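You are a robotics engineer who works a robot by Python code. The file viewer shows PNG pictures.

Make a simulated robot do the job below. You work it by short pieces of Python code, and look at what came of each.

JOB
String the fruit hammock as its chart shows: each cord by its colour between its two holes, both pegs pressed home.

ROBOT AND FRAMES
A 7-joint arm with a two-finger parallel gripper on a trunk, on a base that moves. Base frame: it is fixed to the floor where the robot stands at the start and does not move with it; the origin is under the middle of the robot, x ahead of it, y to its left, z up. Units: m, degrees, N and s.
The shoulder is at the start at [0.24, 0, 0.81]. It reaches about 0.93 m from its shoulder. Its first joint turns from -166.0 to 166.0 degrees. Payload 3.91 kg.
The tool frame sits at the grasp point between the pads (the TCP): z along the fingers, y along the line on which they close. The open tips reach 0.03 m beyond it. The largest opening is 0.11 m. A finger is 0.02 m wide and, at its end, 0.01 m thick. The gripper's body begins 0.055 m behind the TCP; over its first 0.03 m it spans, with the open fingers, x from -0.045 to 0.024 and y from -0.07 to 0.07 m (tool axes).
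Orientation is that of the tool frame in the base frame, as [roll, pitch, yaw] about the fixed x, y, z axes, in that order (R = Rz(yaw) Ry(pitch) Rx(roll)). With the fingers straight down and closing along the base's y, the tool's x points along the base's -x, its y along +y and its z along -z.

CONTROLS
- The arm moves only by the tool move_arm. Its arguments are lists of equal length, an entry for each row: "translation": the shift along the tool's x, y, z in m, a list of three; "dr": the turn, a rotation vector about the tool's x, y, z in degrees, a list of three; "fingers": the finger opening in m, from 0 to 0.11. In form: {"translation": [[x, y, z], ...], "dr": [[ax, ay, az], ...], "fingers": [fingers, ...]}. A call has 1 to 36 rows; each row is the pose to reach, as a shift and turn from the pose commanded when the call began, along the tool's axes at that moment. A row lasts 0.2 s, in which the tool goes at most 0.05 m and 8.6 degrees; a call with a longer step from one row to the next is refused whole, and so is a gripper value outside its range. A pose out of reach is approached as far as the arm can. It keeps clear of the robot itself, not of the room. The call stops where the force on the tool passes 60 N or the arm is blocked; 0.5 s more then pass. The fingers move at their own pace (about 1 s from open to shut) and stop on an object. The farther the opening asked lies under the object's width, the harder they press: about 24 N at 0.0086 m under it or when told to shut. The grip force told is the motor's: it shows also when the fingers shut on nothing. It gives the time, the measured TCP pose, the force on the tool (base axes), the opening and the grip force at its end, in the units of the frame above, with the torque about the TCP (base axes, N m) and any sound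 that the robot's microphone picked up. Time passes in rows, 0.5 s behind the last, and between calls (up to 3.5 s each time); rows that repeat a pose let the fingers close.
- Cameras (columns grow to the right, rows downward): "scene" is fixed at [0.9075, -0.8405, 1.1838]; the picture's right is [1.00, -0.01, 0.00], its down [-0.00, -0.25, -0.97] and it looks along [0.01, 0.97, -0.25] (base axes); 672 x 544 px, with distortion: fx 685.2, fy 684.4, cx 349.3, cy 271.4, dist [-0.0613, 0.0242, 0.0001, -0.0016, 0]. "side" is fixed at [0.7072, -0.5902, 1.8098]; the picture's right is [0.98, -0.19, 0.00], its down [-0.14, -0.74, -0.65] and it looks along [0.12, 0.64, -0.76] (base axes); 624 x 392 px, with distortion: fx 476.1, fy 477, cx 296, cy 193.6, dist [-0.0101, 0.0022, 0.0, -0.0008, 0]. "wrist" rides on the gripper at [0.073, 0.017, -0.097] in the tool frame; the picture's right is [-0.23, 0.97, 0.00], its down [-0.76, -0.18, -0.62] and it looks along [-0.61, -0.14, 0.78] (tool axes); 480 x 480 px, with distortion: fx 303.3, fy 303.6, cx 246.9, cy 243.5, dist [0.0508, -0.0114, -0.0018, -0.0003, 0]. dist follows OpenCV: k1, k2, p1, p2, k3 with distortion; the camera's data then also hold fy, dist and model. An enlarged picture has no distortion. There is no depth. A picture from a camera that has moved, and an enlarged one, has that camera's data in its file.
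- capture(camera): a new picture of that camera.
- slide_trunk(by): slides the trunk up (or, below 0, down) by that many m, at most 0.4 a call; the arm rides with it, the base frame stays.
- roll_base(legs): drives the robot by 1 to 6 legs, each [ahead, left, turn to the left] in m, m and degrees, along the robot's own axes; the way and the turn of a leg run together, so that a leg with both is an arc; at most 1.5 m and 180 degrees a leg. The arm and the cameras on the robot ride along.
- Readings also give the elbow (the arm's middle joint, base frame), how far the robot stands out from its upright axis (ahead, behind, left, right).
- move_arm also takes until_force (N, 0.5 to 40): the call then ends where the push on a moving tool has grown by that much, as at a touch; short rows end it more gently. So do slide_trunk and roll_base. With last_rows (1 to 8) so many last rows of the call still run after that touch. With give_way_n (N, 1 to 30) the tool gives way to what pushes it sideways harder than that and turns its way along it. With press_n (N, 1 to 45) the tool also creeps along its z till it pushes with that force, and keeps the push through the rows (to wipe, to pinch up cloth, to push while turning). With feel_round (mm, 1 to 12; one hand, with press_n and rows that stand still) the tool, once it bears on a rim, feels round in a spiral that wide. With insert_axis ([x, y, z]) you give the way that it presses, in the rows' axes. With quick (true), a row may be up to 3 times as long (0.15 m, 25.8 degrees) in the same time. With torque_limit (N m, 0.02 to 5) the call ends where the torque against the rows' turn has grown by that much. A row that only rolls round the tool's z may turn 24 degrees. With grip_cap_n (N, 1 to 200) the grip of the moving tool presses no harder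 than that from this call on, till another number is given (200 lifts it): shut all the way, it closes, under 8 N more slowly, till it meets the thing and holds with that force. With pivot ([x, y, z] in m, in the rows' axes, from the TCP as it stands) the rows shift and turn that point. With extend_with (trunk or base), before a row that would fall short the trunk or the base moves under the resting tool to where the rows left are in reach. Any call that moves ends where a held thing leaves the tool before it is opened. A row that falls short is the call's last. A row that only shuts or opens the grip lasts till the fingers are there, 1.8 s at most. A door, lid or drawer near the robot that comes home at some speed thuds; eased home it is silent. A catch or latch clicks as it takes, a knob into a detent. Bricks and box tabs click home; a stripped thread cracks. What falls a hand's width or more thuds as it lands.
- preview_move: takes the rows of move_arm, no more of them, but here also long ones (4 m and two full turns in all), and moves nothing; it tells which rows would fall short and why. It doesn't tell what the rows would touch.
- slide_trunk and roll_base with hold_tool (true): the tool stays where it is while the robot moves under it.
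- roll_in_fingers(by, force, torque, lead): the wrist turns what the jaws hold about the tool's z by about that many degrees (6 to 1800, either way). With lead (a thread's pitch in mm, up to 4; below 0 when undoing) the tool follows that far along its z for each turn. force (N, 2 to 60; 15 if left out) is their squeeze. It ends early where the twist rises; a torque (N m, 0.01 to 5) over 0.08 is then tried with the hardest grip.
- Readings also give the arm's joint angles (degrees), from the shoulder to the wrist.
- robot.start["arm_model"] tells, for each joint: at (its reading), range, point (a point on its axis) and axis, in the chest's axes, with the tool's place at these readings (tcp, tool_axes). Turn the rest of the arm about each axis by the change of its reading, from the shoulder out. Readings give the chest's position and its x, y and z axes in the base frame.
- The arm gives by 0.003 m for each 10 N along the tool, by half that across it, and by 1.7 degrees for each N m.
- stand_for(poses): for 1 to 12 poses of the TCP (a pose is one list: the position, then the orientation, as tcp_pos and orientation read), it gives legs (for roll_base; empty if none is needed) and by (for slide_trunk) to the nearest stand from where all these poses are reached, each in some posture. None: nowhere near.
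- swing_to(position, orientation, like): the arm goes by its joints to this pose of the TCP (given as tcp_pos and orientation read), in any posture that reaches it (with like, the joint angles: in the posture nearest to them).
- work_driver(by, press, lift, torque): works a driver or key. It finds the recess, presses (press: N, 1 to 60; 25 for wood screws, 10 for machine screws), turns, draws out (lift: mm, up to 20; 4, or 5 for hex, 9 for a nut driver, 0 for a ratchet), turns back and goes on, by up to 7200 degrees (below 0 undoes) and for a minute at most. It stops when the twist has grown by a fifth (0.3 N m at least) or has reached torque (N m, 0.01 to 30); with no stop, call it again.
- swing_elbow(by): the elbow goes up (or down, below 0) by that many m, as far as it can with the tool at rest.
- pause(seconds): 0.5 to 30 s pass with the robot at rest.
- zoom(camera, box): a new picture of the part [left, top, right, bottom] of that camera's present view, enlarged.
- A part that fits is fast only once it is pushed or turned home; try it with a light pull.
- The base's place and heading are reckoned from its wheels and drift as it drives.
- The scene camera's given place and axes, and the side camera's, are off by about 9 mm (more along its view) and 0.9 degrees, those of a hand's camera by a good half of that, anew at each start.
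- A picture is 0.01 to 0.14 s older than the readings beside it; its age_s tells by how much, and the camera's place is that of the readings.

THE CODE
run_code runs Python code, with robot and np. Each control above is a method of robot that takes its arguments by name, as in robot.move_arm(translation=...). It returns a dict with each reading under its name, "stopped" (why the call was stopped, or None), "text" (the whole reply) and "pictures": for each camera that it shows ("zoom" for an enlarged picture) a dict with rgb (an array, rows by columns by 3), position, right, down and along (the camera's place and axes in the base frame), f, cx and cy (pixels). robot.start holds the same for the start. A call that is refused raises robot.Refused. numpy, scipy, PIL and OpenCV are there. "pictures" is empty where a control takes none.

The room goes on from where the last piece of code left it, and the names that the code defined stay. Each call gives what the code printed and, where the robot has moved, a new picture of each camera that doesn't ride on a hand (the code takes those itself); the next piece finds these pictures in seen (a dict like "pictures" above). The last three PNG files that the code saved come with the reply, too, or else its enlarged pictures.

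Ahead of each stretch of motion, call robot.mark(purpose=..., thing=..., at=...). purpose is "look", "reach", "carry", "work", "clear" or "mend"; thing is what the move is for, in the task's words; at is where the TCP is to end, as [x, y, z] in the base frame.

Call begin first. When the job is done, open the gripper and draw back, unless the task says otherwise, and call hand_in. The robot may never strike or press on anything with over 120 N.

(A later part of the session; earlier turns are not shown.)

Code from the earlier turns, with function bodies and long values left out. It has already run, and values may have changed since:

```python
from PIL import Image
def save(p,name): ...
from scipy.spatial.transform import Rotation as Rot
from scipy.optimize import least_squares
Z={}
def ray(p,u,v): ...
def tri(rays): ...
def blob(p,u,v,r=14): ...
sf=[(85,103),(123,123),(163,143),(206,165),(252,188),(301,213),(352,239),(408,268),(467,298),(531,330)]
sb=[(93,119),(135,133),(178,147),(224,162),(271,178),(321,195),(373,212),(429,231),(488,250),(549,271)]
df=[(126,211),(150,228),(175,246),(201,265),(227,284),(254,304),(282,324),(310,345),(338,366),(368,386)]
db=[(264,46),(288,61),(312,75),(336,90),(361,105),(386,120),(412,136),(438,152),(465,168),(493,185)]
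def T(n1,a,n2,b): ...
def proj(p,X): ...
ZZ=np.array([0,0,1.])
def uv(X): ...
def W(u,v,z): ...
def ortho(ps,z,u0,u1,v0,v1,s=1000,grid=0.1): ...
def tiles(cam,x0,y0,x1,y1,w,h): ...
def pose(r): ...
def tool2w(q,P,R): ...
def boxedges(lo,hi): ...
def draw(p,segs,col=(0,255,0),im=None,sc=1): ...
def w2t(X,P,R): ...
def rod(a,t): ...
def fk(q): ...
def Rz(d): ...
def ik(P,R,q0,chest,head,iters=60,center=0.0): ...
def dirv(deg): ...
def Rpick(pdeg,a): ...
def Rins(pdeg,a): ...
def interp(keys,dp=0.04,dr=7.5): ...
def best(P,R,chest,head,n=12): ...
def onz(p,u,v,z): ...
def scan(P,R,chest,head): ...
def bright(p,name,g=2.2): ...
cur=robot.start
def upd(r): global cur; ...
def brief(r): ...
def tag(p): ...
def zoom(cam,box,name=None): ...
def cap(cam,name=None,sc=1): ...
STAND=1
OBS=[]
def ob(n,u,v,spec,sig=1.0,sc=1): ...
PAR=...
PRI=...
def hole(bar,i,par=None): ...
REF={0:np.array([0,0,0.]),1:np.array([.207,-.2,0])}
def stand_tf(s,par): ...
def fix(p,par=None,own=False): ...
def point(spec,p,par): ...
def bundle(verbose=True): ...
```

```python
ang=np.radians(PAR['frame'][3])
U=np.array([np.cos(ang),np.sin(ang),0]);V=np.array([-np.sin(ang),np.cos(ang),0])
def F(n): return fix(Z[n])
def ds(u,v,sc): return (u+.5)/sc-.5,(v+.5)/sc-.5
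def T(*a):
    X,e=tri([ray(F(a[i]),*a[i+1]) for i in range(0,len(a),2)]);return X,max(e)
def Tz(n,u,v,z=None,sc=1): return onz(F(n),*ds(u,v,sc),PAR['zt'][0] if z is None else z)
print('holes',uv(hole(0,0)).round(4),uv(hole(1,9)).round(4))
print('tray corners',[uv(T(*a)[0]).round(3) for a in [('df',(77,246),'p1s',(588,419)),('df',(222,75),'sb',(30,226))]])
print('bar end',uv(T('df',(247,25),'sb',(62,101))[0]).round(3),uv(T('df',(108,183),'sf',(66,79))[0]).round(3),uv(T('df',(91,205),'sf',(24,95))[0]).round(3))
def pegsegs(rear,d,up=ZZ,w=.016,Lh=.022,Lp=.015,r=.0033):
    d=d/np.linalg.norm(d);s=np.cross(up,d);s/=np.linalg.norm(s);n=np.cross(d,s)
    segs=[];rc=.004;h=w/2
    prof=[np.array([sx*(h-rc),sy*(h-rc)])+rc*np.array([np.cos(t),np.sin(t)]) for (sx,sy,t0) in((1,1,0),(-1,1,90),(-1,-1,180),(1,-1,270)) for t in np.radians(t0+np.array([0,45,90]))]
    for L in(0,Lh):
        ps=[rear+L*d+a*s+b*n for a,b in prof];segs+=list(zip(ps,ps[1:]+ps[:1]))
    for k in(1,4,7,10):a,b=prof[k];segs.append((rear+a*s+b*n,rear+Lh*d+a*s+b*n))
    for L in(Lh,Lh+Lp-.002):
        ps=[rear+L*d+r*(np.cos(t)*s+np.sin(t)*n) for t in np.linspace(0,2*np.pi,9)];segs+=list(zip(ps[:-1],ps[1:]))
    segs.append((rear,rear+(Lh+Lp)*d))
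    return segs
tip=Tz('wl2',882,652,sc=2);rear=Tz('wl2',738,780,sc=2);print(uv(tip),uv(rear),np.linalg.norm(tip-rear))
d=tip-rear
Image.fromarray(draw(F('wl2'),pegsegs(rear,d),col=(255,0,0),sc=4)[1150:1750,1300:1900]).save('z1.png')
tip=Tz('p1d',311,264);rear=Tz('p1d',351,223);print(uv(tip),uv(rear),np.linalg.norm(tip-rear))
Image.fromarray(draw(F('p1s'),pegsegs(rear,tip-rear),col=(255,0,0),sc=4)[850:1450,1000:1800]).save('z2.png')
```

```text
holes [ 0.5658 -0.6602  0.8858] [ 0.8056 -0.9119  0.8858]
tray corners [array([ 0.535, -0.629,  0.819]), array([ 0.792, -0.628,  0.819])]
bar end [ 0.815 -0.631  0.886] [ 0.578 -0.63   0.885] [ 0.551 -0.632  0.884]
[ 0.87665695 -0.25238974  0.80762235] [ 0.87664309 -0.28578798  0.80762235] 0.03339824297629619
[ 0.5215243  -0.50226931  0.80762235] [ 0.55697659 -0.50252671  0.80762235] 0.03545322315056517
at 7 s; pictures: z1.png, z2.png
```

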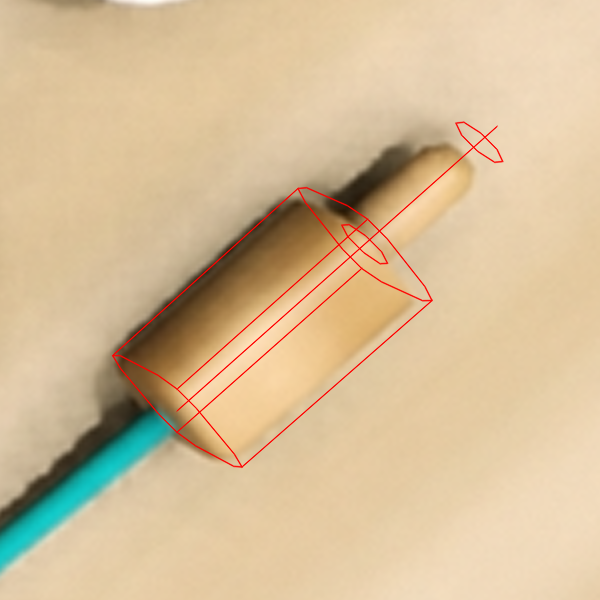

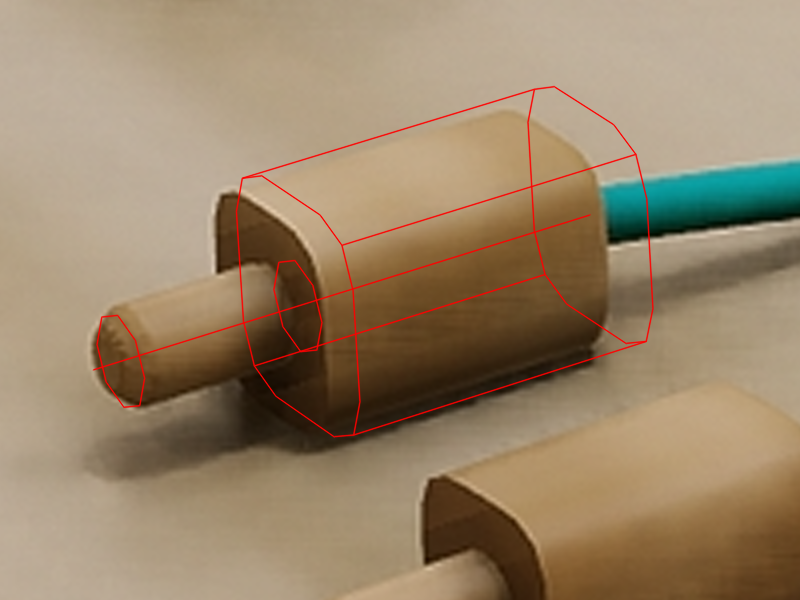

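```python
ZT=PAR['zt'][0];TABLE=ZT-0.0075
def pegfrom(tip,rear):
    d=tip-rear;d[2]=0;L=np.linalg.norm(d);d/=L
    c=(tip+rear)/2-0.017*d
    return c,np.degrees(np.arctan2(d@V,d@U)),L
PEG={}
for nm,n,t,r in [('O2b','p2d',(293,161),(268,196)),('O1b','p2d',(304,27),(287,60)),('T2b','p2d',(398,194),(368,227)),('T3b','p2d',(428,226),(400,260)),('O3b','p2d',(535,265),(507,298)),('T4l','p2d',(55,67),(92,88)),
   ('T1f','p1d',(127,104),(166,68)),('O2f','p1d',(272,155),(288,113)),('T2f','p1d',(311,264),(350,224)),('T3f','p1d',(360,324),(396,281)),('O3f','p1d',(452,361),(489,318)),('O1f','p1d',(396,52),(445,42))]:
    PEG[nm]=pegfrom(Tz(n,*t),Tz(n,*r));print(nm,uv(PEG[nm][0]).round(4),round(PEG[nm][1],1),round(PEG[nm][2],4))
print(uv(Tz('p2s',440,285)),uv(Tz('p2s',373,311)))
def grasp(rear,hdg,a=55,sc=0.009,clear=0.0015):
    R=Rpick(hdg,a);C=rear+sc*dirv(hdg);C[2]=rear[2]-0.0075+clear
    return C+0.01*R[:,0]-0.03*R[:,2],R
def smooth(keys,v=0.04,w=7.0,blend=0.35,ease=True):
    """keys: list of (P,R,opening); rounded corners, eased ends"""
    n=len(keys);seg=[]
    for (Pa,Ra,_),(Pb,Rb,_) in zip(keys[:-1],keys[1:]):
        seg.append(max(np.linalg.norm(Pb-Pa)/v,np.degrees(Rot.from_matrix(Rb@Ra.T).magnitude())/w,0.3))
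    tk=np.r_[0,np.cumsum(seg)]
    def lin(t):
        i=min(np.searchsorted(tk,t,side='right')-1,n-2);f=(t-tk[i])/seg[i];(Pa,Ra,oa),(Pb,Rb,ob_)=keys[i],keys[i+1]
        return Pa+f*(Pb-Pa),Rot.from_rotvec(f*Rot.from_matrix(Rb@Ra.T).as_rotvec()).as_matrix()@Ra,oa+f*(ob_-oa)
    def mix(A,B,f): return A[0]+f*(B[0]-A[0]),Rot.from_rotvec(f*Rot.from_matrix(B[1]@A[1].T).as_rotvec()).as_matrix()@A[1],A[2]+f*(B[2]-A[2])
    def at(t):
        for i in range(1,n-1):
            b=blend*min(seg[i-1],seg[i])
            if abs(t-tk[i])<b:
                f=(t-tk[i]+b)/(2*b);A=lin(tk[i]-b);B=lin(tk[i]+b)
                return mix(mix(A,keys[i],f),mix(keys[i],B,f),f)
        return lin(t)
    Tt=tk[-1]
    if ease:
        N=int(np.ceil(Tt+1.2));N=max(N,2);wts=np.ones(N);wts[0]=0.5;wts[-1]=0.35
        if N>3: wts[-2]=0.8
        while Tt/wts.sum()>1.05: wts=np.insert(wts,1,1.0)
    else: wts=np.ones(int(np.ceil(Tt)))
    return [at(min(t,Tt)) for t in np.cumsum(wts)/wts.sum()*Tt]
def rows(path,P=None,R=None):
    if P is None:P,R=pose(cur)
    return dict(translation=[(R.T@(p-P)).round(5).tolist() for p,_,_ in path],dr=[np.degrees(Rot.from_matrix(R.T@r).as_rotvec()).round(3).tolist() for _,r,_ in path],fingers=[float(round(o,4)) for _,_,o in path])
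def simq(path,q=None,center=0.05):
    q=np.array(cur['joint angles']) if q is None else q;ch=np.array(cur['chest position']);hd=np.degrees(np.arctan2(cur['chest axes'][0][1],cur['chest axes'][0][0]));out=[]
    for p,r,_ in path:
        q,e,el=ik(p,r,q,ch,hd,center=center);out.append((q,e,el))
    return out
def showq(path,step=4,**k):
    s=simq(path,**k)
    for i in sorted(set(list(range(0,len(s),step))+[len(s)-1])):print(i,uv(path[i][0]).round(3),s[i][0].round(),round(s[i][1],4),uv(s[i][2]).round(2))
    return s[-1][0]
def here(o): 
    P,R=pose(cur);return (P,R,o)
G,RG=grasp(*PEG['O2b'][:2])
path=smooth([here(0.11),(G+[0,0,0.14]-0.04*U,RG,0.04),(G+[0,0,0.045],RG,0.036)])
print(len(path));showq(path)
print(robot.preview_move(**rows(path))['text'])
```

```text
O2b [ 0.875  -0.4384  0.8076] 8.8 0.0353
O1b [ 0.9823 -0.3743  0.8076] 16.6 0.0351
T2b [ 0.8948 -0.5042  0.8076] 1.4 0.0353
T3b [ 0.8851 -0.5355  0.8076] 3.1 0.0346
O3b [ 0.9018 -0.6045  0.8076] 0.8 0.0336
T4l [ 0.8758 -0.2874  0.8076] 91.6 0.0328
T1f [ 0.5648 -0.3365  0.8076] -179.5 0.0349
O2f [ 0.5911 -0.4197  0.8076] -155.5 0.0315
T2f [ 0.5558 -0.5025  0.8076] 179.6 0.0346
T3f [ 0.5451 -0.5484  0.8076] -177.2 0.034
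O3f [ 0.5614 -0.6055  0.8076] -179.5 0.0341
O1f [ 0.6949 -0.4627  0.8076] 143.2 0.0326
[ 0.91007504 -0.43446297  0.80762235] [ 0.87406401 -0.43941376  0.80762235]
24
0 [ 0.552 -0.449  1.251] [ 29. 118. -50. 107. -48. 112. -79.] 0.0 [ 0.36 -0.71  1.29]
4 [ 0.608 -0.447  1.192] [ 31. 111. -57. 111. -55.  96. -60.] 0.0 [ 0.36 -0.74  1.24]
8 [ 0.664 -0.445  1.134] [ 32. 102. -63. 115. -68.  80. -38.] 0.0 [ 0.36 -0.76  1.19]
12 [ 0.72  -0.443  1.076] [ 31.  94. -71. 119. -87.  66. -11.] 0.0 [ 0.37 -0.77  1.14]
16 [ 0.776 -0.442  1.018] [  28.   86.  -80.  120. -114.   59.   23.] 0.0 [ 0.39 -0.76  1.08]
20 [ 0.833 -0.44   0.948] [  21.   76.  -86.  114. -141.   60.   51.] 0.0 [ 0.42 -0.73  1.02]
23 [ 0.865 -0.44   0.872] [  18.   70.  -91.  105. -149.   53.   51.] 0.0 [ 0.43 -0.71  0.98]
every row is in reach
at 7 s; pictures: scene, side
```

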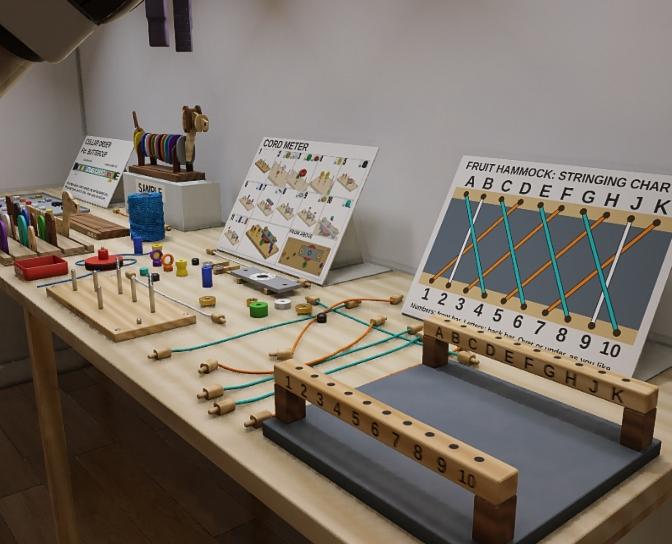

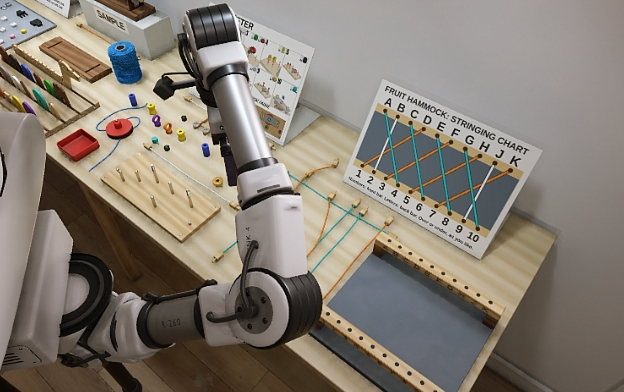

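```python
def move(path,**k):
    r=robot.move_arm(**rows(path),**k);upd(r);brief(r)
    P,R=pose(r);print('   err mm',(uv(P-path[-1][0])*1000).round(1),'deg',np.degrees(Rot.from_matrix(R@path[-1][1].T).magnitude()).round(2))
    return r
path=smooth([here(0.11),(G+[0,0,0.16]-0.04*U,RG,0.04),(G+[0,0,0.07],RG,0.036)],w=7.8)
robot.mark(purpose='reach',thing='orange cord, first peg',at=G.round(3).tolist())
r=move(path);print(r['text'])
cap('wrist','w3',2)
```

```text
t 12.0 stop None uvz [ 0.864  -0.4417  0.8964] ori [-179.9, -55.1, 48.5] F [0.8, 0.3, -0.2] Tq [-0.01, 0.03, 0.0] open 0.0359 grip 0.1
   q [17.5, 83.5, -97.5, 106.4, -144.7, 48.1, 61.7] elbow [ 0.44 -0.72  1.05] chest [0.3464, -0.1969, 1.0972] base [0.2074, -0.1997, 0.2]
   err mm [-1.3 -1.8 -0.6] deg 0.12
time_s: 12.0
tcp_pos: [0.9467, 0.2131, 0.8964]
orientation: [-179.9, -55.1, 48.5]
contact_force: [0.8, 0.3, -0.2]
wrist_torque: [-0.01, 0.03, 0.0]
opening: 0.0359
grasp_force: 0.1
joint angles: [17.5, 83.5, -97.5, 106.4, -144.7, 48.1, 61.7]
elbow: [0.8001, -0.2691, 1.0528]
joints allow a turn about the tool's z of: [170.0, -290.0]
trunk travel left (down, up): [-0.615, 0.068]
robot x, y, heading: [0.2074, -0.1997, 0.2]
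stands out: [0.78, 0.34, 0.451, 0.34]
chest position: [0.3464, -0.1969, 1.0972]
chest axes: [[1.0, 0.0003, 0.0], [-0.0003, 1.0, 0.0], [0.0, 0.0, 1.0]]
at 12 s; pictures: scene, side, w3.png
```

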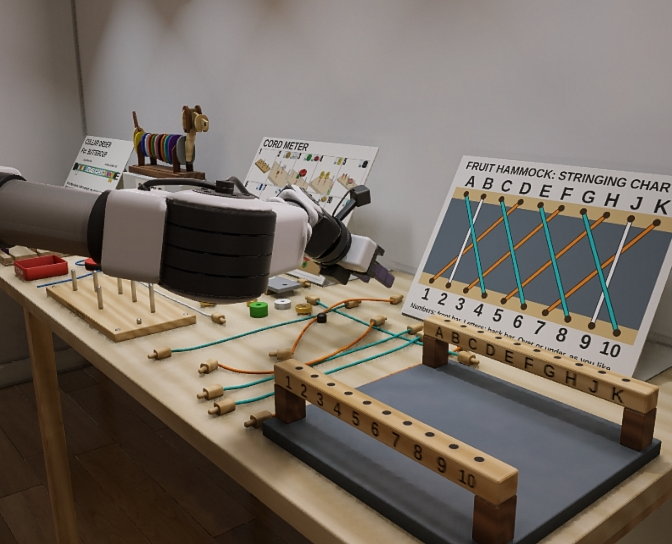

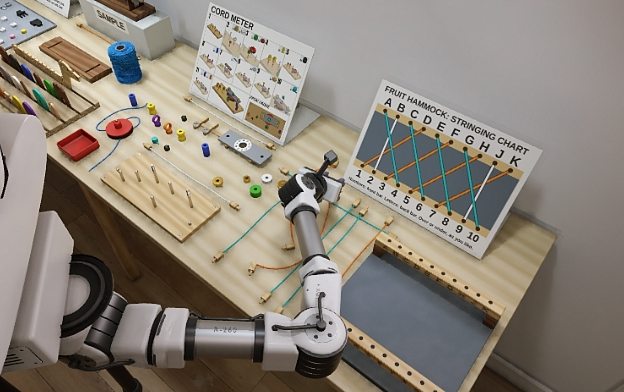

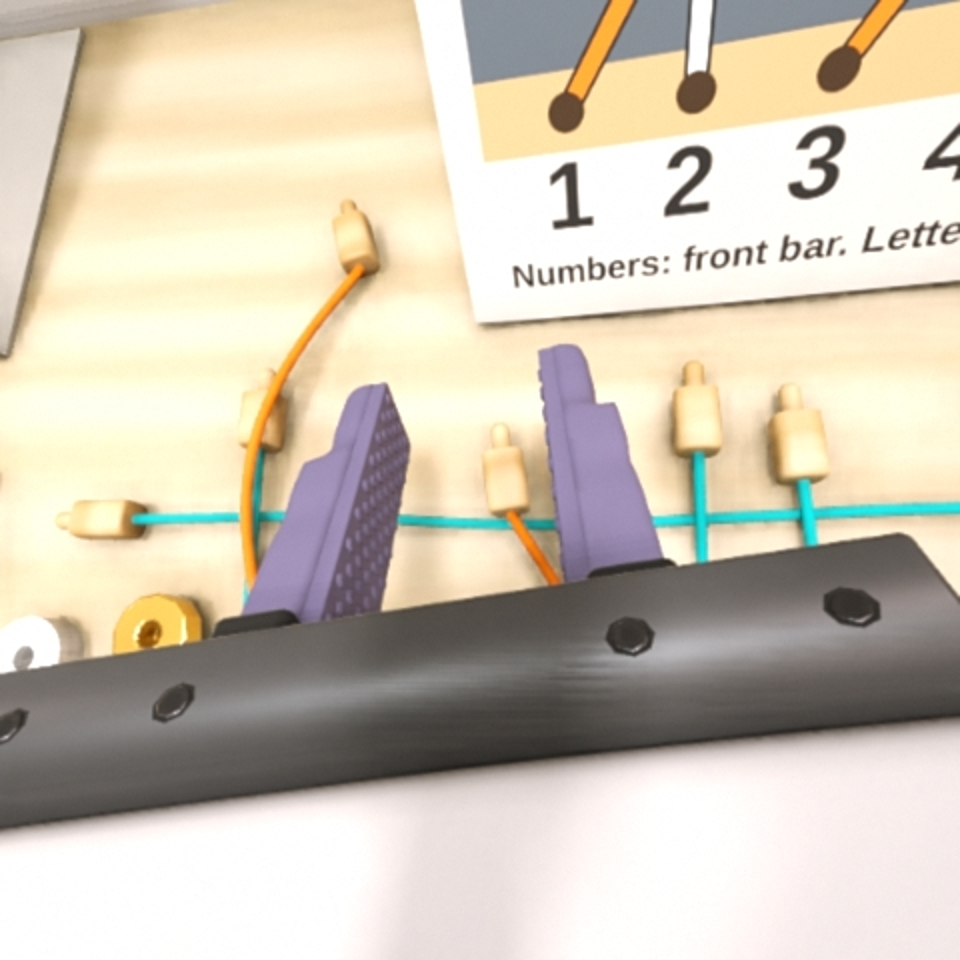

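```python
def zw(box,name,sc=2):
    p=zoom('wrist',box,name);Image.fromarray(p['rgb']).resize((480*sc,480*sc),Image.BICUBIC).save(name+'.png');return p
a=zoom('scene',[285,175,415,300],'g6')
b=zoom('side',[270,140,380,220],'g7')
c=zw([165,150,315,300],'w4')
```

```text
at 12 s; pictures: g6.png, g7.png, w4.png
```

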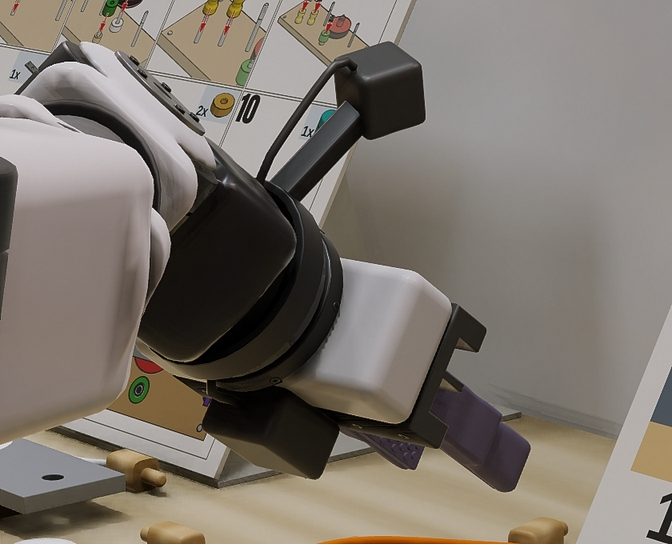

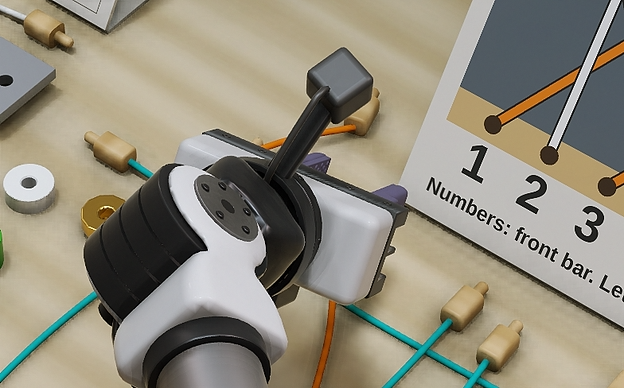

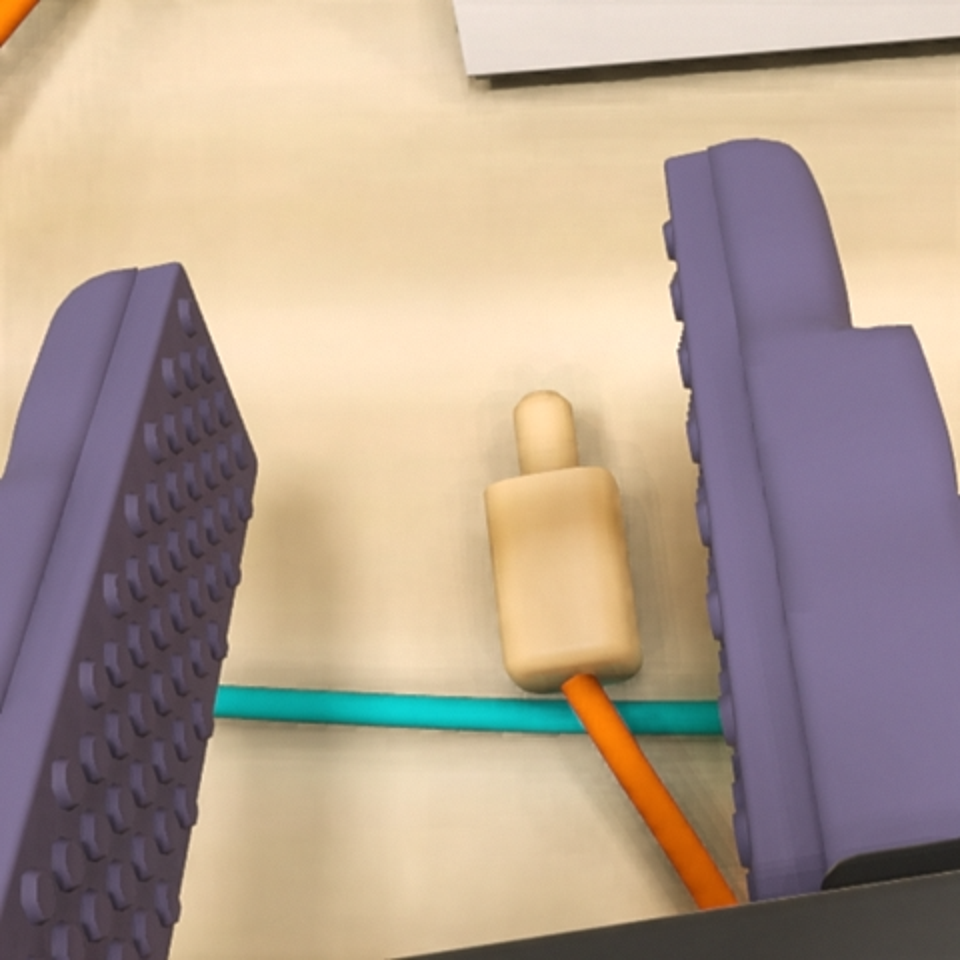

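```python
ob('w4',179,261,('pad',1,-1),0.7,2);ob('w4',258,467,('pad',-1,-1),0.7,2);ob('w4',665,158,('pad',1,1),0.7,2)
for nm,a,b,c in [('d1',(566,112),(493,125),(54,19)),('d2',(696,92),(550,155),(96,30)),('d3',(838,69),(607,186),(140,43))]:
    ob('w3',*a,('lm',nm),0.5,2);ob('g7',*b,('lm',nm),0.8);ob('sb',*c,('lm',nm),0.7)
ob('w3',23,659,('lm','white'),0.8,2);ob('g7',29,182,('lm','white'),1);ob('w3',150,633,('lm','nut'),0.8,2);ob('g7',104,212,('lm','nut'),1)
ob('g6',487,329,('tool','rail'),1.5);ob('g7',408,211,('tool','rail'),1.5);ob('w3',908,533,('tool','rail'),1,2)
PAR['Lrail']=np.array([.02,.05,-.055])
OBS[:]=[o for o in OBS if not(o[0]=='g2' and o[3]==('pad',-1,1))]
ob('w4',543,400,('lmt','O2b'),2.5,2);ob('p2s',438,285,('lmt','O2b'),2);ob('p2d',292,163,('lmt','O2b'),1.5)
ob('w3',694,366,('lmt','T2b'),1,2);ob('g7',484,286,('lmt','T2b'),1.5)
ob('w3',59,521,('lmt','T4l'),1,2)
bundle();print(PAR['Lrail'])
def handboxes(o):
    h=o/2
    return [([-.01,h,0.0],[.01,h+.011,.03]),([-.01,-h-.011,0.0],[.01,-h,.03]),([-.01,h,-.055],[.01,h+.015,.003]),([-.01,-h-.015,-.055],[.01,-h,.003]),
            ([-.022,-.052,-.068],[.022,.052,-.054]),([-.024,-.05,-.1],[.024,.05,-.068]),([-.047,-.022,-.105],[-.024,.022,-.068])]
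def handsegs(P,R,o,ext=True):
    s=[]
    for lo,hi in handboxes(o): s+=[(P+R@a,P+R@b) for a,b in boxedges(lo,hi)]
    return s
P,R=pose(cur)
Image.fromarray(draw(F('g6'),handsegs(P,R,.036),sc=1.6)).save('z1.png')
Image.fromarray(draw(F('g7'),handsegs(P,R,.036),sc=1.6)).save('z2.png')
```

```text
scene [ 0.0023 -0.0005  0.0031 -0.0098 -0.0023  0.0028] +- [0.0019 0.0009 0.0014 0.0005 0.0017 0.0007]
side [ 0.0034  0.004   0.0102  0.0049 -0.008  -0.0024] +- [0.0019 0.002  0.0016 0.0016 0.0016 0.0016]
wrist [ 0.0038  0.0018 -0.0089 -0.0032  0.0076 -0.0044] +- [0.0003 0.0004 0.0005 0.0008 0.001  0.0016]
st0 [-0.0008  0.0019  0.0002] +- [0.002  0.0038 0.0051]
frame [ 8.57300e-01 -1.44200e-01  8.87400e-01  3.98856e+01  2.79000e-02
  2.39600e-01] +- [0.0006 0.0005 0.0008 0.0957 0.0001 0.0004]
pad [0.01   0.0295 0.0021] +- [0.0001 0.0005 0.0002]
zt [0.8092] +- [0.0009]
rms 1.7531466335672599
wl0 ('pad', 1, -1) [-7. -1.]
wl0 ('pad', -1, -1) [-5.5 -0.1]
wr0 ('pad', 1, 1) [-1.1 -1.6]
g2 ('pad', 1, 1) [4.2 1.5]
g4 ('pad', -1, -1) [-4.5  1.3]
w4 ('pad', 1, -1) [1.9 2.1]
w4 ('pad', -1, -1) [1.5 2.6]
w4 ('pad', 1, 1) [15.7  0.5]
[ 0.02322738  0.05445931 -0.05589221]
at 12 s; pictures: z1.png, z2.png
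```

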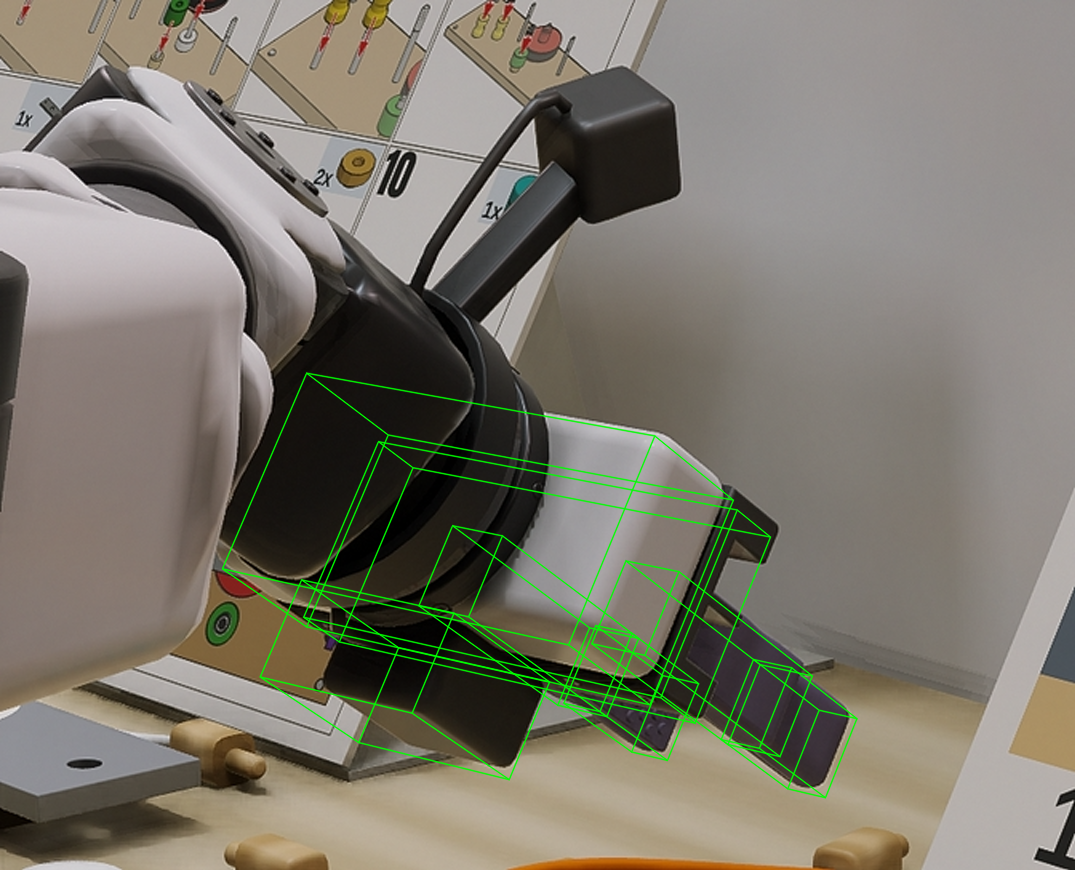

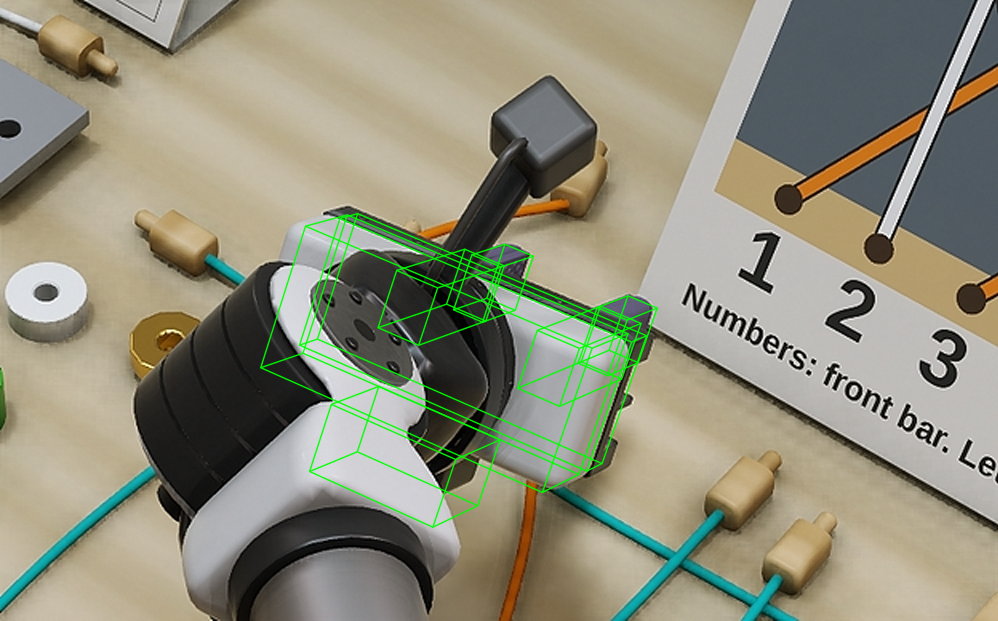

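```python
PAR['pad']=np.array([.01,.03,0.001,1.0]);PRI['pad']=(np.array([.01,.03,0.0005,1.]),[.001,.001,.001,.05])
def point(spec,p,par):
    if spec[0]=='hole':return hole(spec[1],spec[2],par)
    if spec[0]=='lm':return par['L'+spec[1]]
    if spec[0]=='lmt':return np.r_[par['L'+spec[1]],par['zt']]
    if spec[0]=='pad':
        w,z,dy,k=par['pad'];X=p['P']+p['R']@np.array([spec[1]*w,spec[2]*(k*p['open']/2+dy),z])
    if spec[0]=='tool': X=p['P']+p['R']@par['L'+spec[1]]
    R,t=stand_tf(p['stand'],par);return R@X+t
bundle();print(PAR['Lrail'])
ZT=PAR['zt'][0]
def pegsegs(rear,d,up=ZZ,w=.015,Lh=.022,Lp=.012,r=.0033):
    d=d/np.linalg.norm(d);s=np.cross(up,d);s/=np.linalg.norm(s);n=np.cross(d,s)
    segs=[];rc=.004;h=w/2
    prof=[np.array([sx*(h-rc),sy*(h-rc)])+rc*np.array([np.cos(t),np.sin(t)]) for (sx,sy,t0) in((1,1,0),(-1,1,90),(-1,-1,180),(1,-1,270)) for t in np.radians(t0+np.array([0,45,90]))]
    for L in(0,Lh):
        ps=[rear+L*d+a*s+b*n for a,b in prof];segs+=list(zip(ps,ps[1:]+ps[:1]))
    for k in(1,4,7,10):a,b=prof[k];segs.append((rear+a*s+b*n,rear+Lh*d+a*s+b*n))
    for L in(Lh,Lh+Lp-.002):
        ps=[rear+L*d+r*(np.cos(t)*s+np.sin(t)*n) for t in np.linspace(0,2*np.pi,9)];segs+=list(zip(ps[:-1],ps[1:]))
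    segs.append((rear,rear+(Lh+Lp)*d))
    return segs
tip=Tz('w4',542,391,sc=2);rear=Tz('w4',577,678,sc=2)
pg=pegfrom(tip,rear);print(uv(pg[0]),pg[1:])
Image.fromarray(draw(F('w4'),pegsegs(pg[0],dirv(pg[1])),col=(255,0,0),sc=4)[700:1500,800:1500]).save('z1.png')
```

```text
scene [ 0.0022 -0.0007  0.0033 -0.0098 -0.0023  0.0027] +- [0.0017 0.0009 0.0014 0.0005 0.0016 0.0006]
side [ 0.0033  0.0043  0.0103  0.0053 -0.008  -0.0026] +- [0.0018 0.002  0.0016 0.0016 0.0015 0.0015]
wrist [ 0.0032  0.0018 -0.009  -0.0032  0.0086 -0.0042] +- [0.0003 0.0004 0.0005 0.0007 0.001  0.0014]
st0 [-0.0011  0.0026 -0.0006] +- [0.002  0.0038 0.0051]
frame [ 8.57100e-01 -1.44200e-01  8.87600e-01  3.98903e+01  2.79000e-02
  2.39500e-01] +- [0.0006 0.0004 0.0008 0.0863 0.0001 0.0004]
pad [0.01   0.0294 0.0031 0.9741] +- [0.0001 0.0005 0.0005 0.011 ]
zt [0.8093] +- [0.0009]
rms 2.1391581095958463
wl0 ('pad', 1, -1) [-2.6 -1. ]
g2 ('pad', 1, 1) [4.2 1.8]
w4 ('pad', 1, -1) [1.3 3.2]
w4 ('pad', -1, -1) [0.8 3.4]
w4 ('pad', 1, 1) [22.3  0.2]
[ 0.0232212   0.05409168 -0.05583123]
[ 0.87592681 -0.43580739  0.80930764] (np.float64(7.596356387583989), np.float64(0.034765457443768924))
at 12 s; pictures: z1.png
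```

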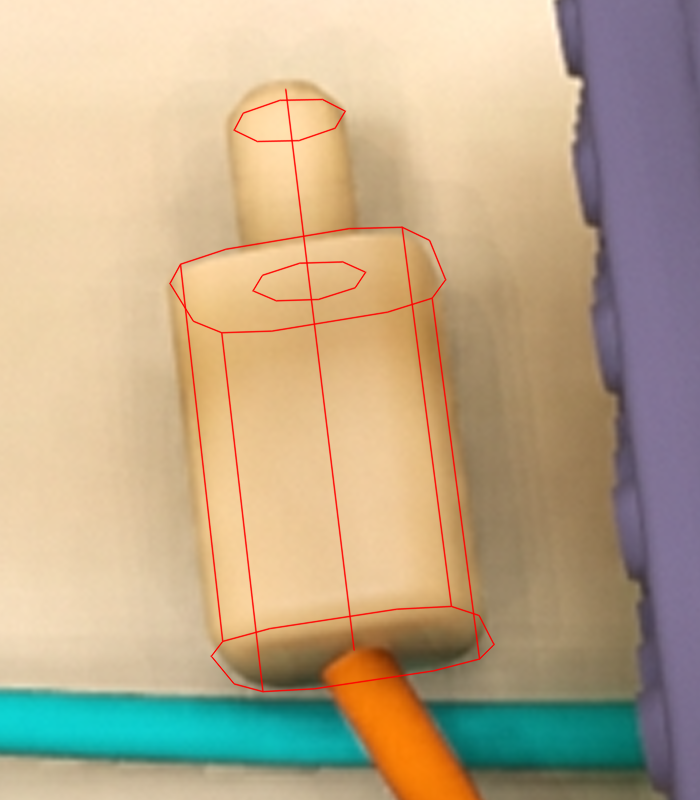

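```python
def ontool(n,u,v,axis,val,sc=1):
    p=Z[n];o,d=ray(fix(p,own=True),*ds(u,v,sc));o=p['R'].T@(o-p['P']);d=p['R'].T@d
    return o+d*(val-o[axis])/d[axis]
for o in OBS:
    if o[3][0]=='pad' and Z[o[0]]['cam']=='wrist': print(o[0],o[3],Z[o[0]]['open'],(ontool(o[0],o[1],o[2],2,0.03)*1000).round(1))
for n in ('w0','w2','w3'):
    p=Z[n];print(p['R'].T@(p['position']-p['P']),p['R'].T@p['along'],p['R'].T@p['right'])
```

```text
wl0 ('pad', 1, -1) 0.11 [  9.4 -56.7  30. ]
wl0 ('pad', -1, -1) 0.11 [-10.5 -56.8  30. ]
wr0 ('pad', 1, 1) 0.11 [ 9.5 57.  30. ]
wr0 ('pad', -1, 1) 0.11 [-10.6  57.1  30. ]
w4 ('pad', 1, -1) 0.0359 [ 10.2 -20.8  30. ]
w4 ('pad', -1, -1) 0.0359 [ -9.7 -20.7  30. ]
w4 ('pad', 1, 1) 0.0359 [10.4 17.4 30. ]
[ 0.073       0.01893708 -0.09653449] [-0.6071     -0.14282953  0.78170619] [-2.28300000e-01  9.73603493e-01  6.98514667e-04]
[ 0.0712      0.01603466 -0.09584461] [-0.6062     -0.14323163  0.78230479] [-0.2284      0.9736014   0.00129851]
[ 0.07358974  0.01652344 -0.09571304] [-0.60826474 -0.13978876  0.78121826] [-0.22707693  0.97388483 -0.00263933]
at 12 s; pictures: none, as the robot has not moved
```

```python
Cs=[Z[n]['R'].T@np.stack([Z[n]['right'],Z[n]['down'],Z[n]['along']],1) for n in('w0','w1','w2','w3')]
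u_,_,vt=np.linalg.svd(sum(Cs));MC=u_@vt
MP=np.mean([Z[n]['R'].T@(Z[n]['position']-Z[n]['P']) for n in('w0','w1','w2','w3')],0);print(MP,MC.T.round(4))
MP=np.array([.0728,.0171,-.0966])
def camtool(p):
    C=np.stack([p['right'],p['down'],p['along']],1);u_,_,vt=np.linalg.svd(C);R=u_@vt@MC.T
    return np.array(p['position'])-R@MP,R
def rmix(Ra,Rb,f): return Rot.from_rotvec(f*Rot.from_matrix(Rb@Ra.T).as_rotvec()).as_matrix()@Ra
MOM={}
for m,wn,ns in [(0,'w0',['wl0','wr0','w0','g1','g2','g3']),(1,'w1',['w1']),(2,'w2',['w2','g4','g5','wf2','wl2','ld','ls']),(3,'w3',['w3','w4','g6','g7'])]:
    Pc,Rc=camtool(Z[wn]);Pt,Rt=Z[wn]['P'],Z[wn]['R']
    print(m,uv(Pt).round(4),uv(Pc).round(4),np.degrees(Rot.from_matrix(Rc@Rt.T).as_rotvec()).round(2))
    Pf,Rf=(Pc+Pt)/2,rmix(Rc,Rt,.5)
    for n in ns: Z[n]['P']=Pf;Z[n]['R']=Rf;Z[n]['mom']=m
EST=[Z['w3']['P'].copy(),Z['w3']['R'].copy()];MOMENT=3
def toolpose(p,par):
    k='m%d'%p['mom']
    if k in par: return p['P']+par[k][:3],Rot.from_rotvec(par[k][3:]).as_matrix()@p['R']
    return p['P'],p['R']
def fix(p,par=None,own=False):
    par=par or PAR;d=par[p['cam']]
    if p['cam']=='wrist':
        P,R=(p['P'],p['R']) if own else toolpose(p,par);pos=P+R@MP;C=R@MC
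    else:
        C=np.stack([p['right'],p['down'],p['along']],1);u_,_,vt=np.linalg.svd(C);C=u_@vt;pos=np.array(p['position'])
    pos=pos+C@d[:3];C=C@Rot.from_rotvec(d[3:]).as_matrix()
    if p['cam']=='wrist' and not own:
        R,t=stand_tf(p['stand'],par);pos=R@pos+t;C=R@C
    q=dict(p);q['position']=pos;q['right'],q['down'],q['along']=C.T;return q
def point(spec,p,par):
    if spec[0]=='hole':return hole(spec[1],spec[2],par)
    if spec[0]=='lm':return par['L'+spec[1]]
    if spec[0]=='lmt':return np.r_[par['L'+spec[1]],par['zt']]
    P,R=toolpose(p,par)
    if spec[0]=='pad':
        w,z,dy,k=par['pad'];X=P+R@np.array([spec[1]*w,spec[2]*(k*p['open']/2+dy),z])
    if spec[0]=='tool': X=P+R@par['L'+spec[1]]
    R,t=stand_tf(p['stand'],par);return R@X+t
def addmom(m): PAR['m%d'%m]=np.zeros(6);PRI['m%d'%m]=(np.zeros(6),[.0006]*3+[.0012]*3)
for m in range(4):addmom(m)
PAR['pad']=np.array([.01,.03,0.001,1.0]);PRI['pad']=(np.array([.01,.03,0.0005,1.]),[.0005,.0005,.001,.003])
bundle();print(PAR['Lrail'])
```

```text
[ 0.07282243  0.01745789 -0.09610718] [[-2.276e-01  9.737e-01  4.000e-04]
 [-7.612e-01 -1.777e-01 -6.237e-01]
 [-6.072e-01 -1.423e-01  7.817e-01]]
0 [ 0.5098 -0.1671  0.968 ] [ 0.5108 -0.1656  0.9679] [-0.02  0.01 -0.04]
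1 [ 0.5098 -0.1671  1.2579] [ 0.51   -0.1658  1.2577] [-0.11  0.    0.05]
2 [ 0.5448 -0.4494  1.2578] [ 0.5452 -0.4512  1.257 ] [-0.04  0.07 -0.05]
3 [ 0.864  -0.4417  0.8964] [ 0.865  -0.4413  0.8965] [-0.13 -0.04 -0.11]
scene [ 0.0018  0.001   0.0021 -0.0095 -0.0013  0.004 ] +- [0.0017 0.001  0.0021 0.0005 0.0016 0.0006]
side [ 0.0029  0.0023  0.01    0.003  -0.0072 -0.0006] +- [0.0019 0.002  0.0023 0.0016 0.0016 0.0015]
wrist [ 0.0051  0.0005 -0.0072 -0.0044  0.0049 -0.0028] +- [0.0002 0.0004 0.0005 0.0013 0.0015 0.0011]
st0 [-0.0015  0.0031  0.0002] +- [0.0021 0.004  0.0053]
frame [ 8.57300e-01 -1.43700e-01  8.85600e-01  3.97736e+01  2.80000e-02
  2.39900e-01] +- [0.0007 0.0008 0.0009 0.0892 0.0001 0.0005]
pad [9.9000e-03 2.9900e-02 9.0000e-04 1.0007e+00] +- [0.0001 0.0005 0.0001 0.0025]
zt [0.8076] +- [0.001]
m0 [-0.0001 -0.0001  0.0001 -0.     -0.0002  0.0002] +- [0.0006 0.0006 0.0005 0.0012 0.0012 0.0012]
m1 [ 0.0001  0.0001  0.0002  0.0004 -0.0003 -0.0002] +- [0.0006 0.0006 0.0006 0.0012 0.0011 0.0012]
m2 [ 0.0001  0.0002 -0.     -0.0007  0.0006  0.0005] +- [0.0005 0.0006 0.0005 0.0012 0.0012 0.0012]
m3 [-0.0001 -0.0002 -0.0002  0.      0.0004 -0.0005] +- [0.0005 0.0006 0.0005 0.0012 0.0012 0.0012]
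rms 0.39774840308984805
[ 0.02267476  0.05547326 -0.05513733]
at 12 s; pictures: none, as the robot has not moved
```

```python
ZT=PAR['zt'][0];TABLE=ZT-0.0075
ang=np.radians(PAR['frame'][3]);U=np.array([np.cos(ang),np.sin(ang),0]);V=np.array([-np.sin(ang),np.cos(ang),0])
MEAS=[EST[0].copy(),EST[1].copy()]
LOG=[]
def tag(p):
    p['P'],p['R']=MEAS[0].copy(),MEAS[1].copy();p['open']=cur['opening'];p['stand']=STAND;p['mom']=MOMENT;return p
def sense(cmd=None,gain=0.5,loaded=False):
    global MOMENT
    MOMENT+=1
    Pc,Rc=camtool(robot.capture(camera='wrist')['pictures']['wrist']);Pt,Rt=pose(cur)
    Pm,Rm=(Pc+Pt)/2,rmix(Rc,Rt,.5)
    if cmd is None: EST[:]=[Pm,Rm];MEAS[:]=[Pm.copy(),Rm.copy()];return
    LOG.append((cmd,(Pt,Rt),(Pc,Rc)))
    print('   tcp-cmd',(uv(Pt-cmd[0])*1000).round(1),'cam-cmd',(uv(Pc-cmd[0])*1000).round(1),'rot',uv(np.degrees(Rot.from_matrix(Rm@cmd[1].T).as_rotvec())).round(2))
    if loaded: EST[:]=[cmd[0].copy(),cmd[1].copy()];MEAS[:]=[Pm,Rm]
    else:
        EST[:]=[cmd[0]+gain*(Pm-cmd[0]),rmix(cmd[1],Rm,gain)];MEAS[:]=[EST[0].copy(),EST[1].copy()]
def here(o): return (EST[0].copy(),EST[1].copy(),o)
def move(path,loaded=False,gain=0.4,**k):
    r=robot.move_arm(**rows(path,*EST),**k);upd(r);brief(r)
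    extra=[l for l in r['text'].split('\n') if not any(l.startswith(s) for s in('time_s','tcp_pos','orientation','contact_force','wrist_torque','opening','grasp_force','joint angles','elbow','joints allow','trunk travel','robot x','stands out','chest'))]
    if extra:print('   >>',' | '.join(extra))
    if r['stopped'] or 'press_n' in k: sense()
    else: sense(path[-1][:2],gain,loaded)
    return r
def prev(path): print(len(path),robot.preview_move(**rows(path,*EST))['text'])
def Fo(n): return fix(Z[n],own=True)
def pegw(n,tip,rear,z=None,sc=2,show=True):
    z=ZT if z is None else z
    pg=pegfrom(onz(Fo(n),*ds(*tip,sc),z),onz(Fo(n),*ds(*rear,sc),z));print('peg',uv(pg[0]).round(4),np.round(pg[1:],4))
    return pg
pg=pegw('w4',(542,393),(577,678))
G,RG=grasp(*pg[:2],clear=0.0015)
print(uv(G))
path=smooth([here(0.036),(G+[0,0,0.015],RG,0.032),(G,RG,0.032)],v=0.02)
move(path)
c=zw([165,130,345,310],'w5');a=zoom('scene',[335,290,415,345],'g8')
```

```text
peg [ 0.8768 -0.4369  0.8076] [7.6832 0.0345]
[ 0.86704312 -0.43816595  0.82698463]
t 13.4 stop None uvz [ 0.8672 -0.4387  0.8268] ori [179.9, -55.0, 47.7] F [0.2, 0.5, 0.4] Tq [0.01, 0.01, 0.05] open 0.032 grip 0.1
   q [16.2, 75.8, -101.5, 102.2, -154.5, 46.3, 64.0] elbow [ 0.44 -0.71  1.  ] chest [0.3484, -0.1963, 1.0991] base [0.2074, -0.1997, 0.2]
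   tcp-cmd [ 0.2 -0.6 -0.2] cam-cmd [ 0.1 -0.   0. ] rot [-0.06 -0.05  0.16]
at 13 s; pictures: scene, side, w5.png, g8.png
```

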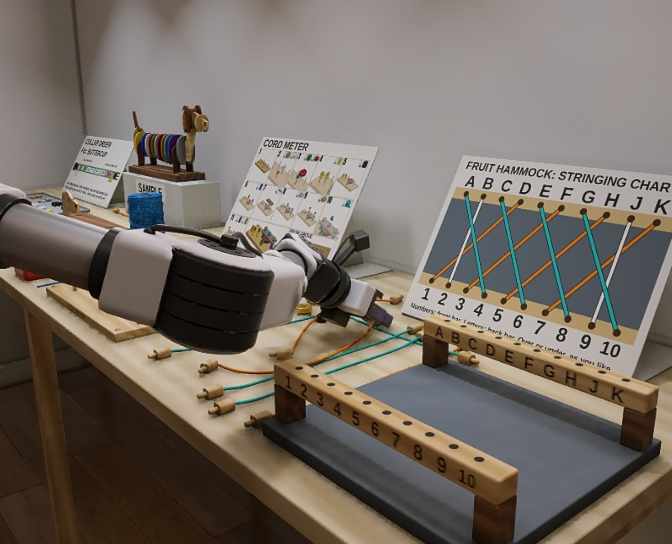

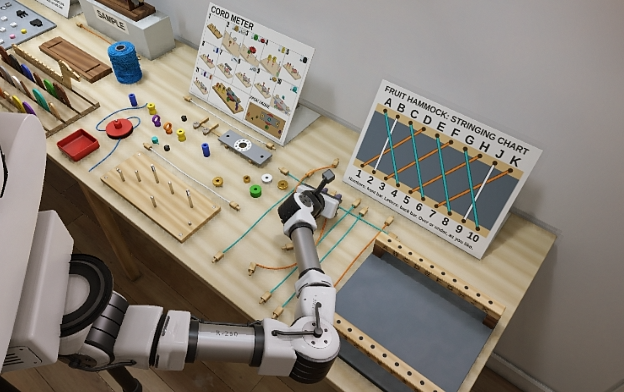

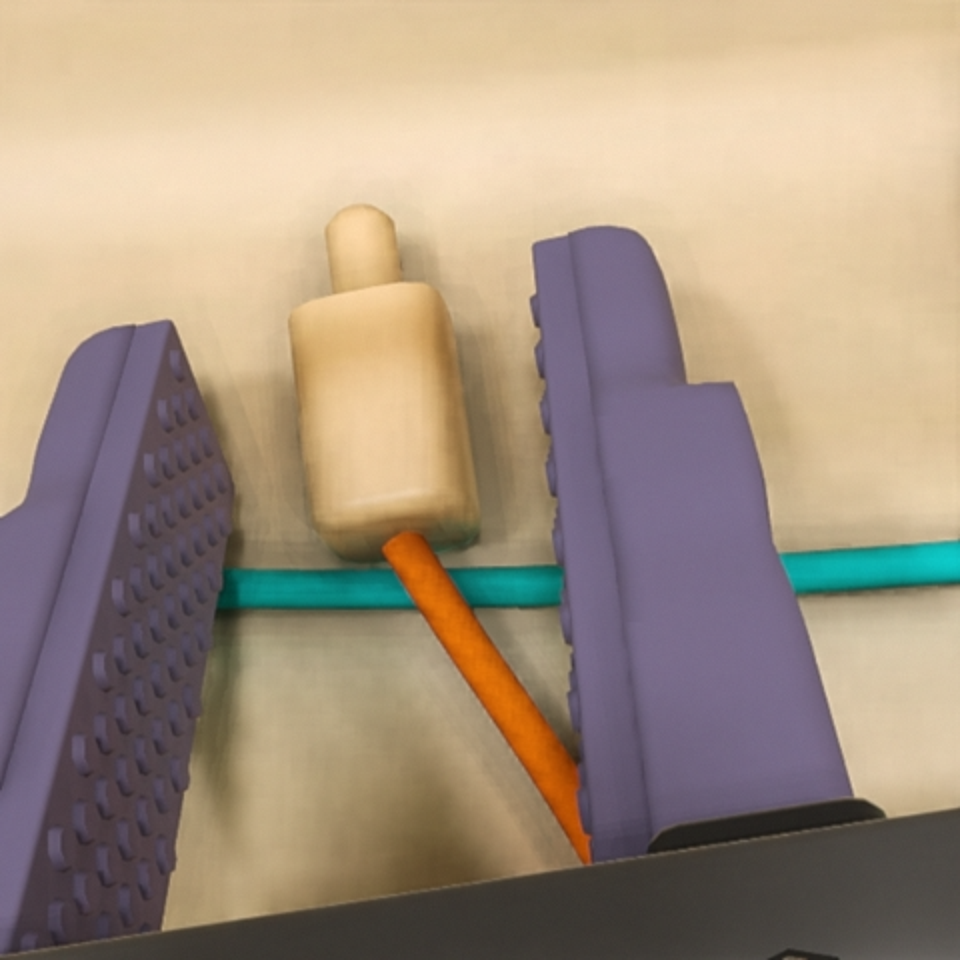

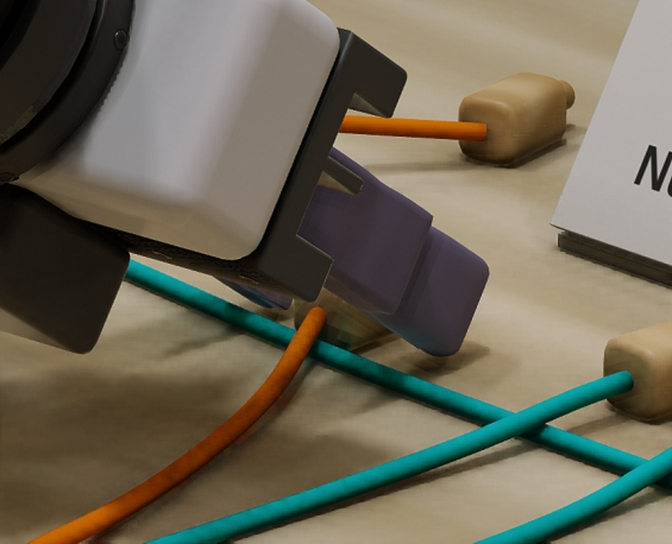

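```python
move([here(0.0)],gain=0.3)
c=zw([175,140,325,290],'w6')
```

```text
t 14.1 stop None uvz [ 0.8671 -0.4388  0.8267] ori [179.9, -55.0, 47.7] F [0.4, -0.1, -0.7] Tq [0.01, -0.01, -0.02] open 0.0137 grip 24.4
   q [16.2, 75.8, -101.5, 102.3, -154.5, 46.3, 64.0] elbow [ 0.44 -0.71  1.  ] chest [0.3484, -0.1963, 1.0991] base [0.2074, -0.1997, 0.2]
   >> mean force: [-0.17, 0.06, 0.21]
   tcp-cmd [ 0.1 -0.5 -0.2] cam-cmd [-0.1  0.  -0.1] rot [-0.04 -0.02  0.09]
at 14 s; pictures: scene, side, w6.png
```

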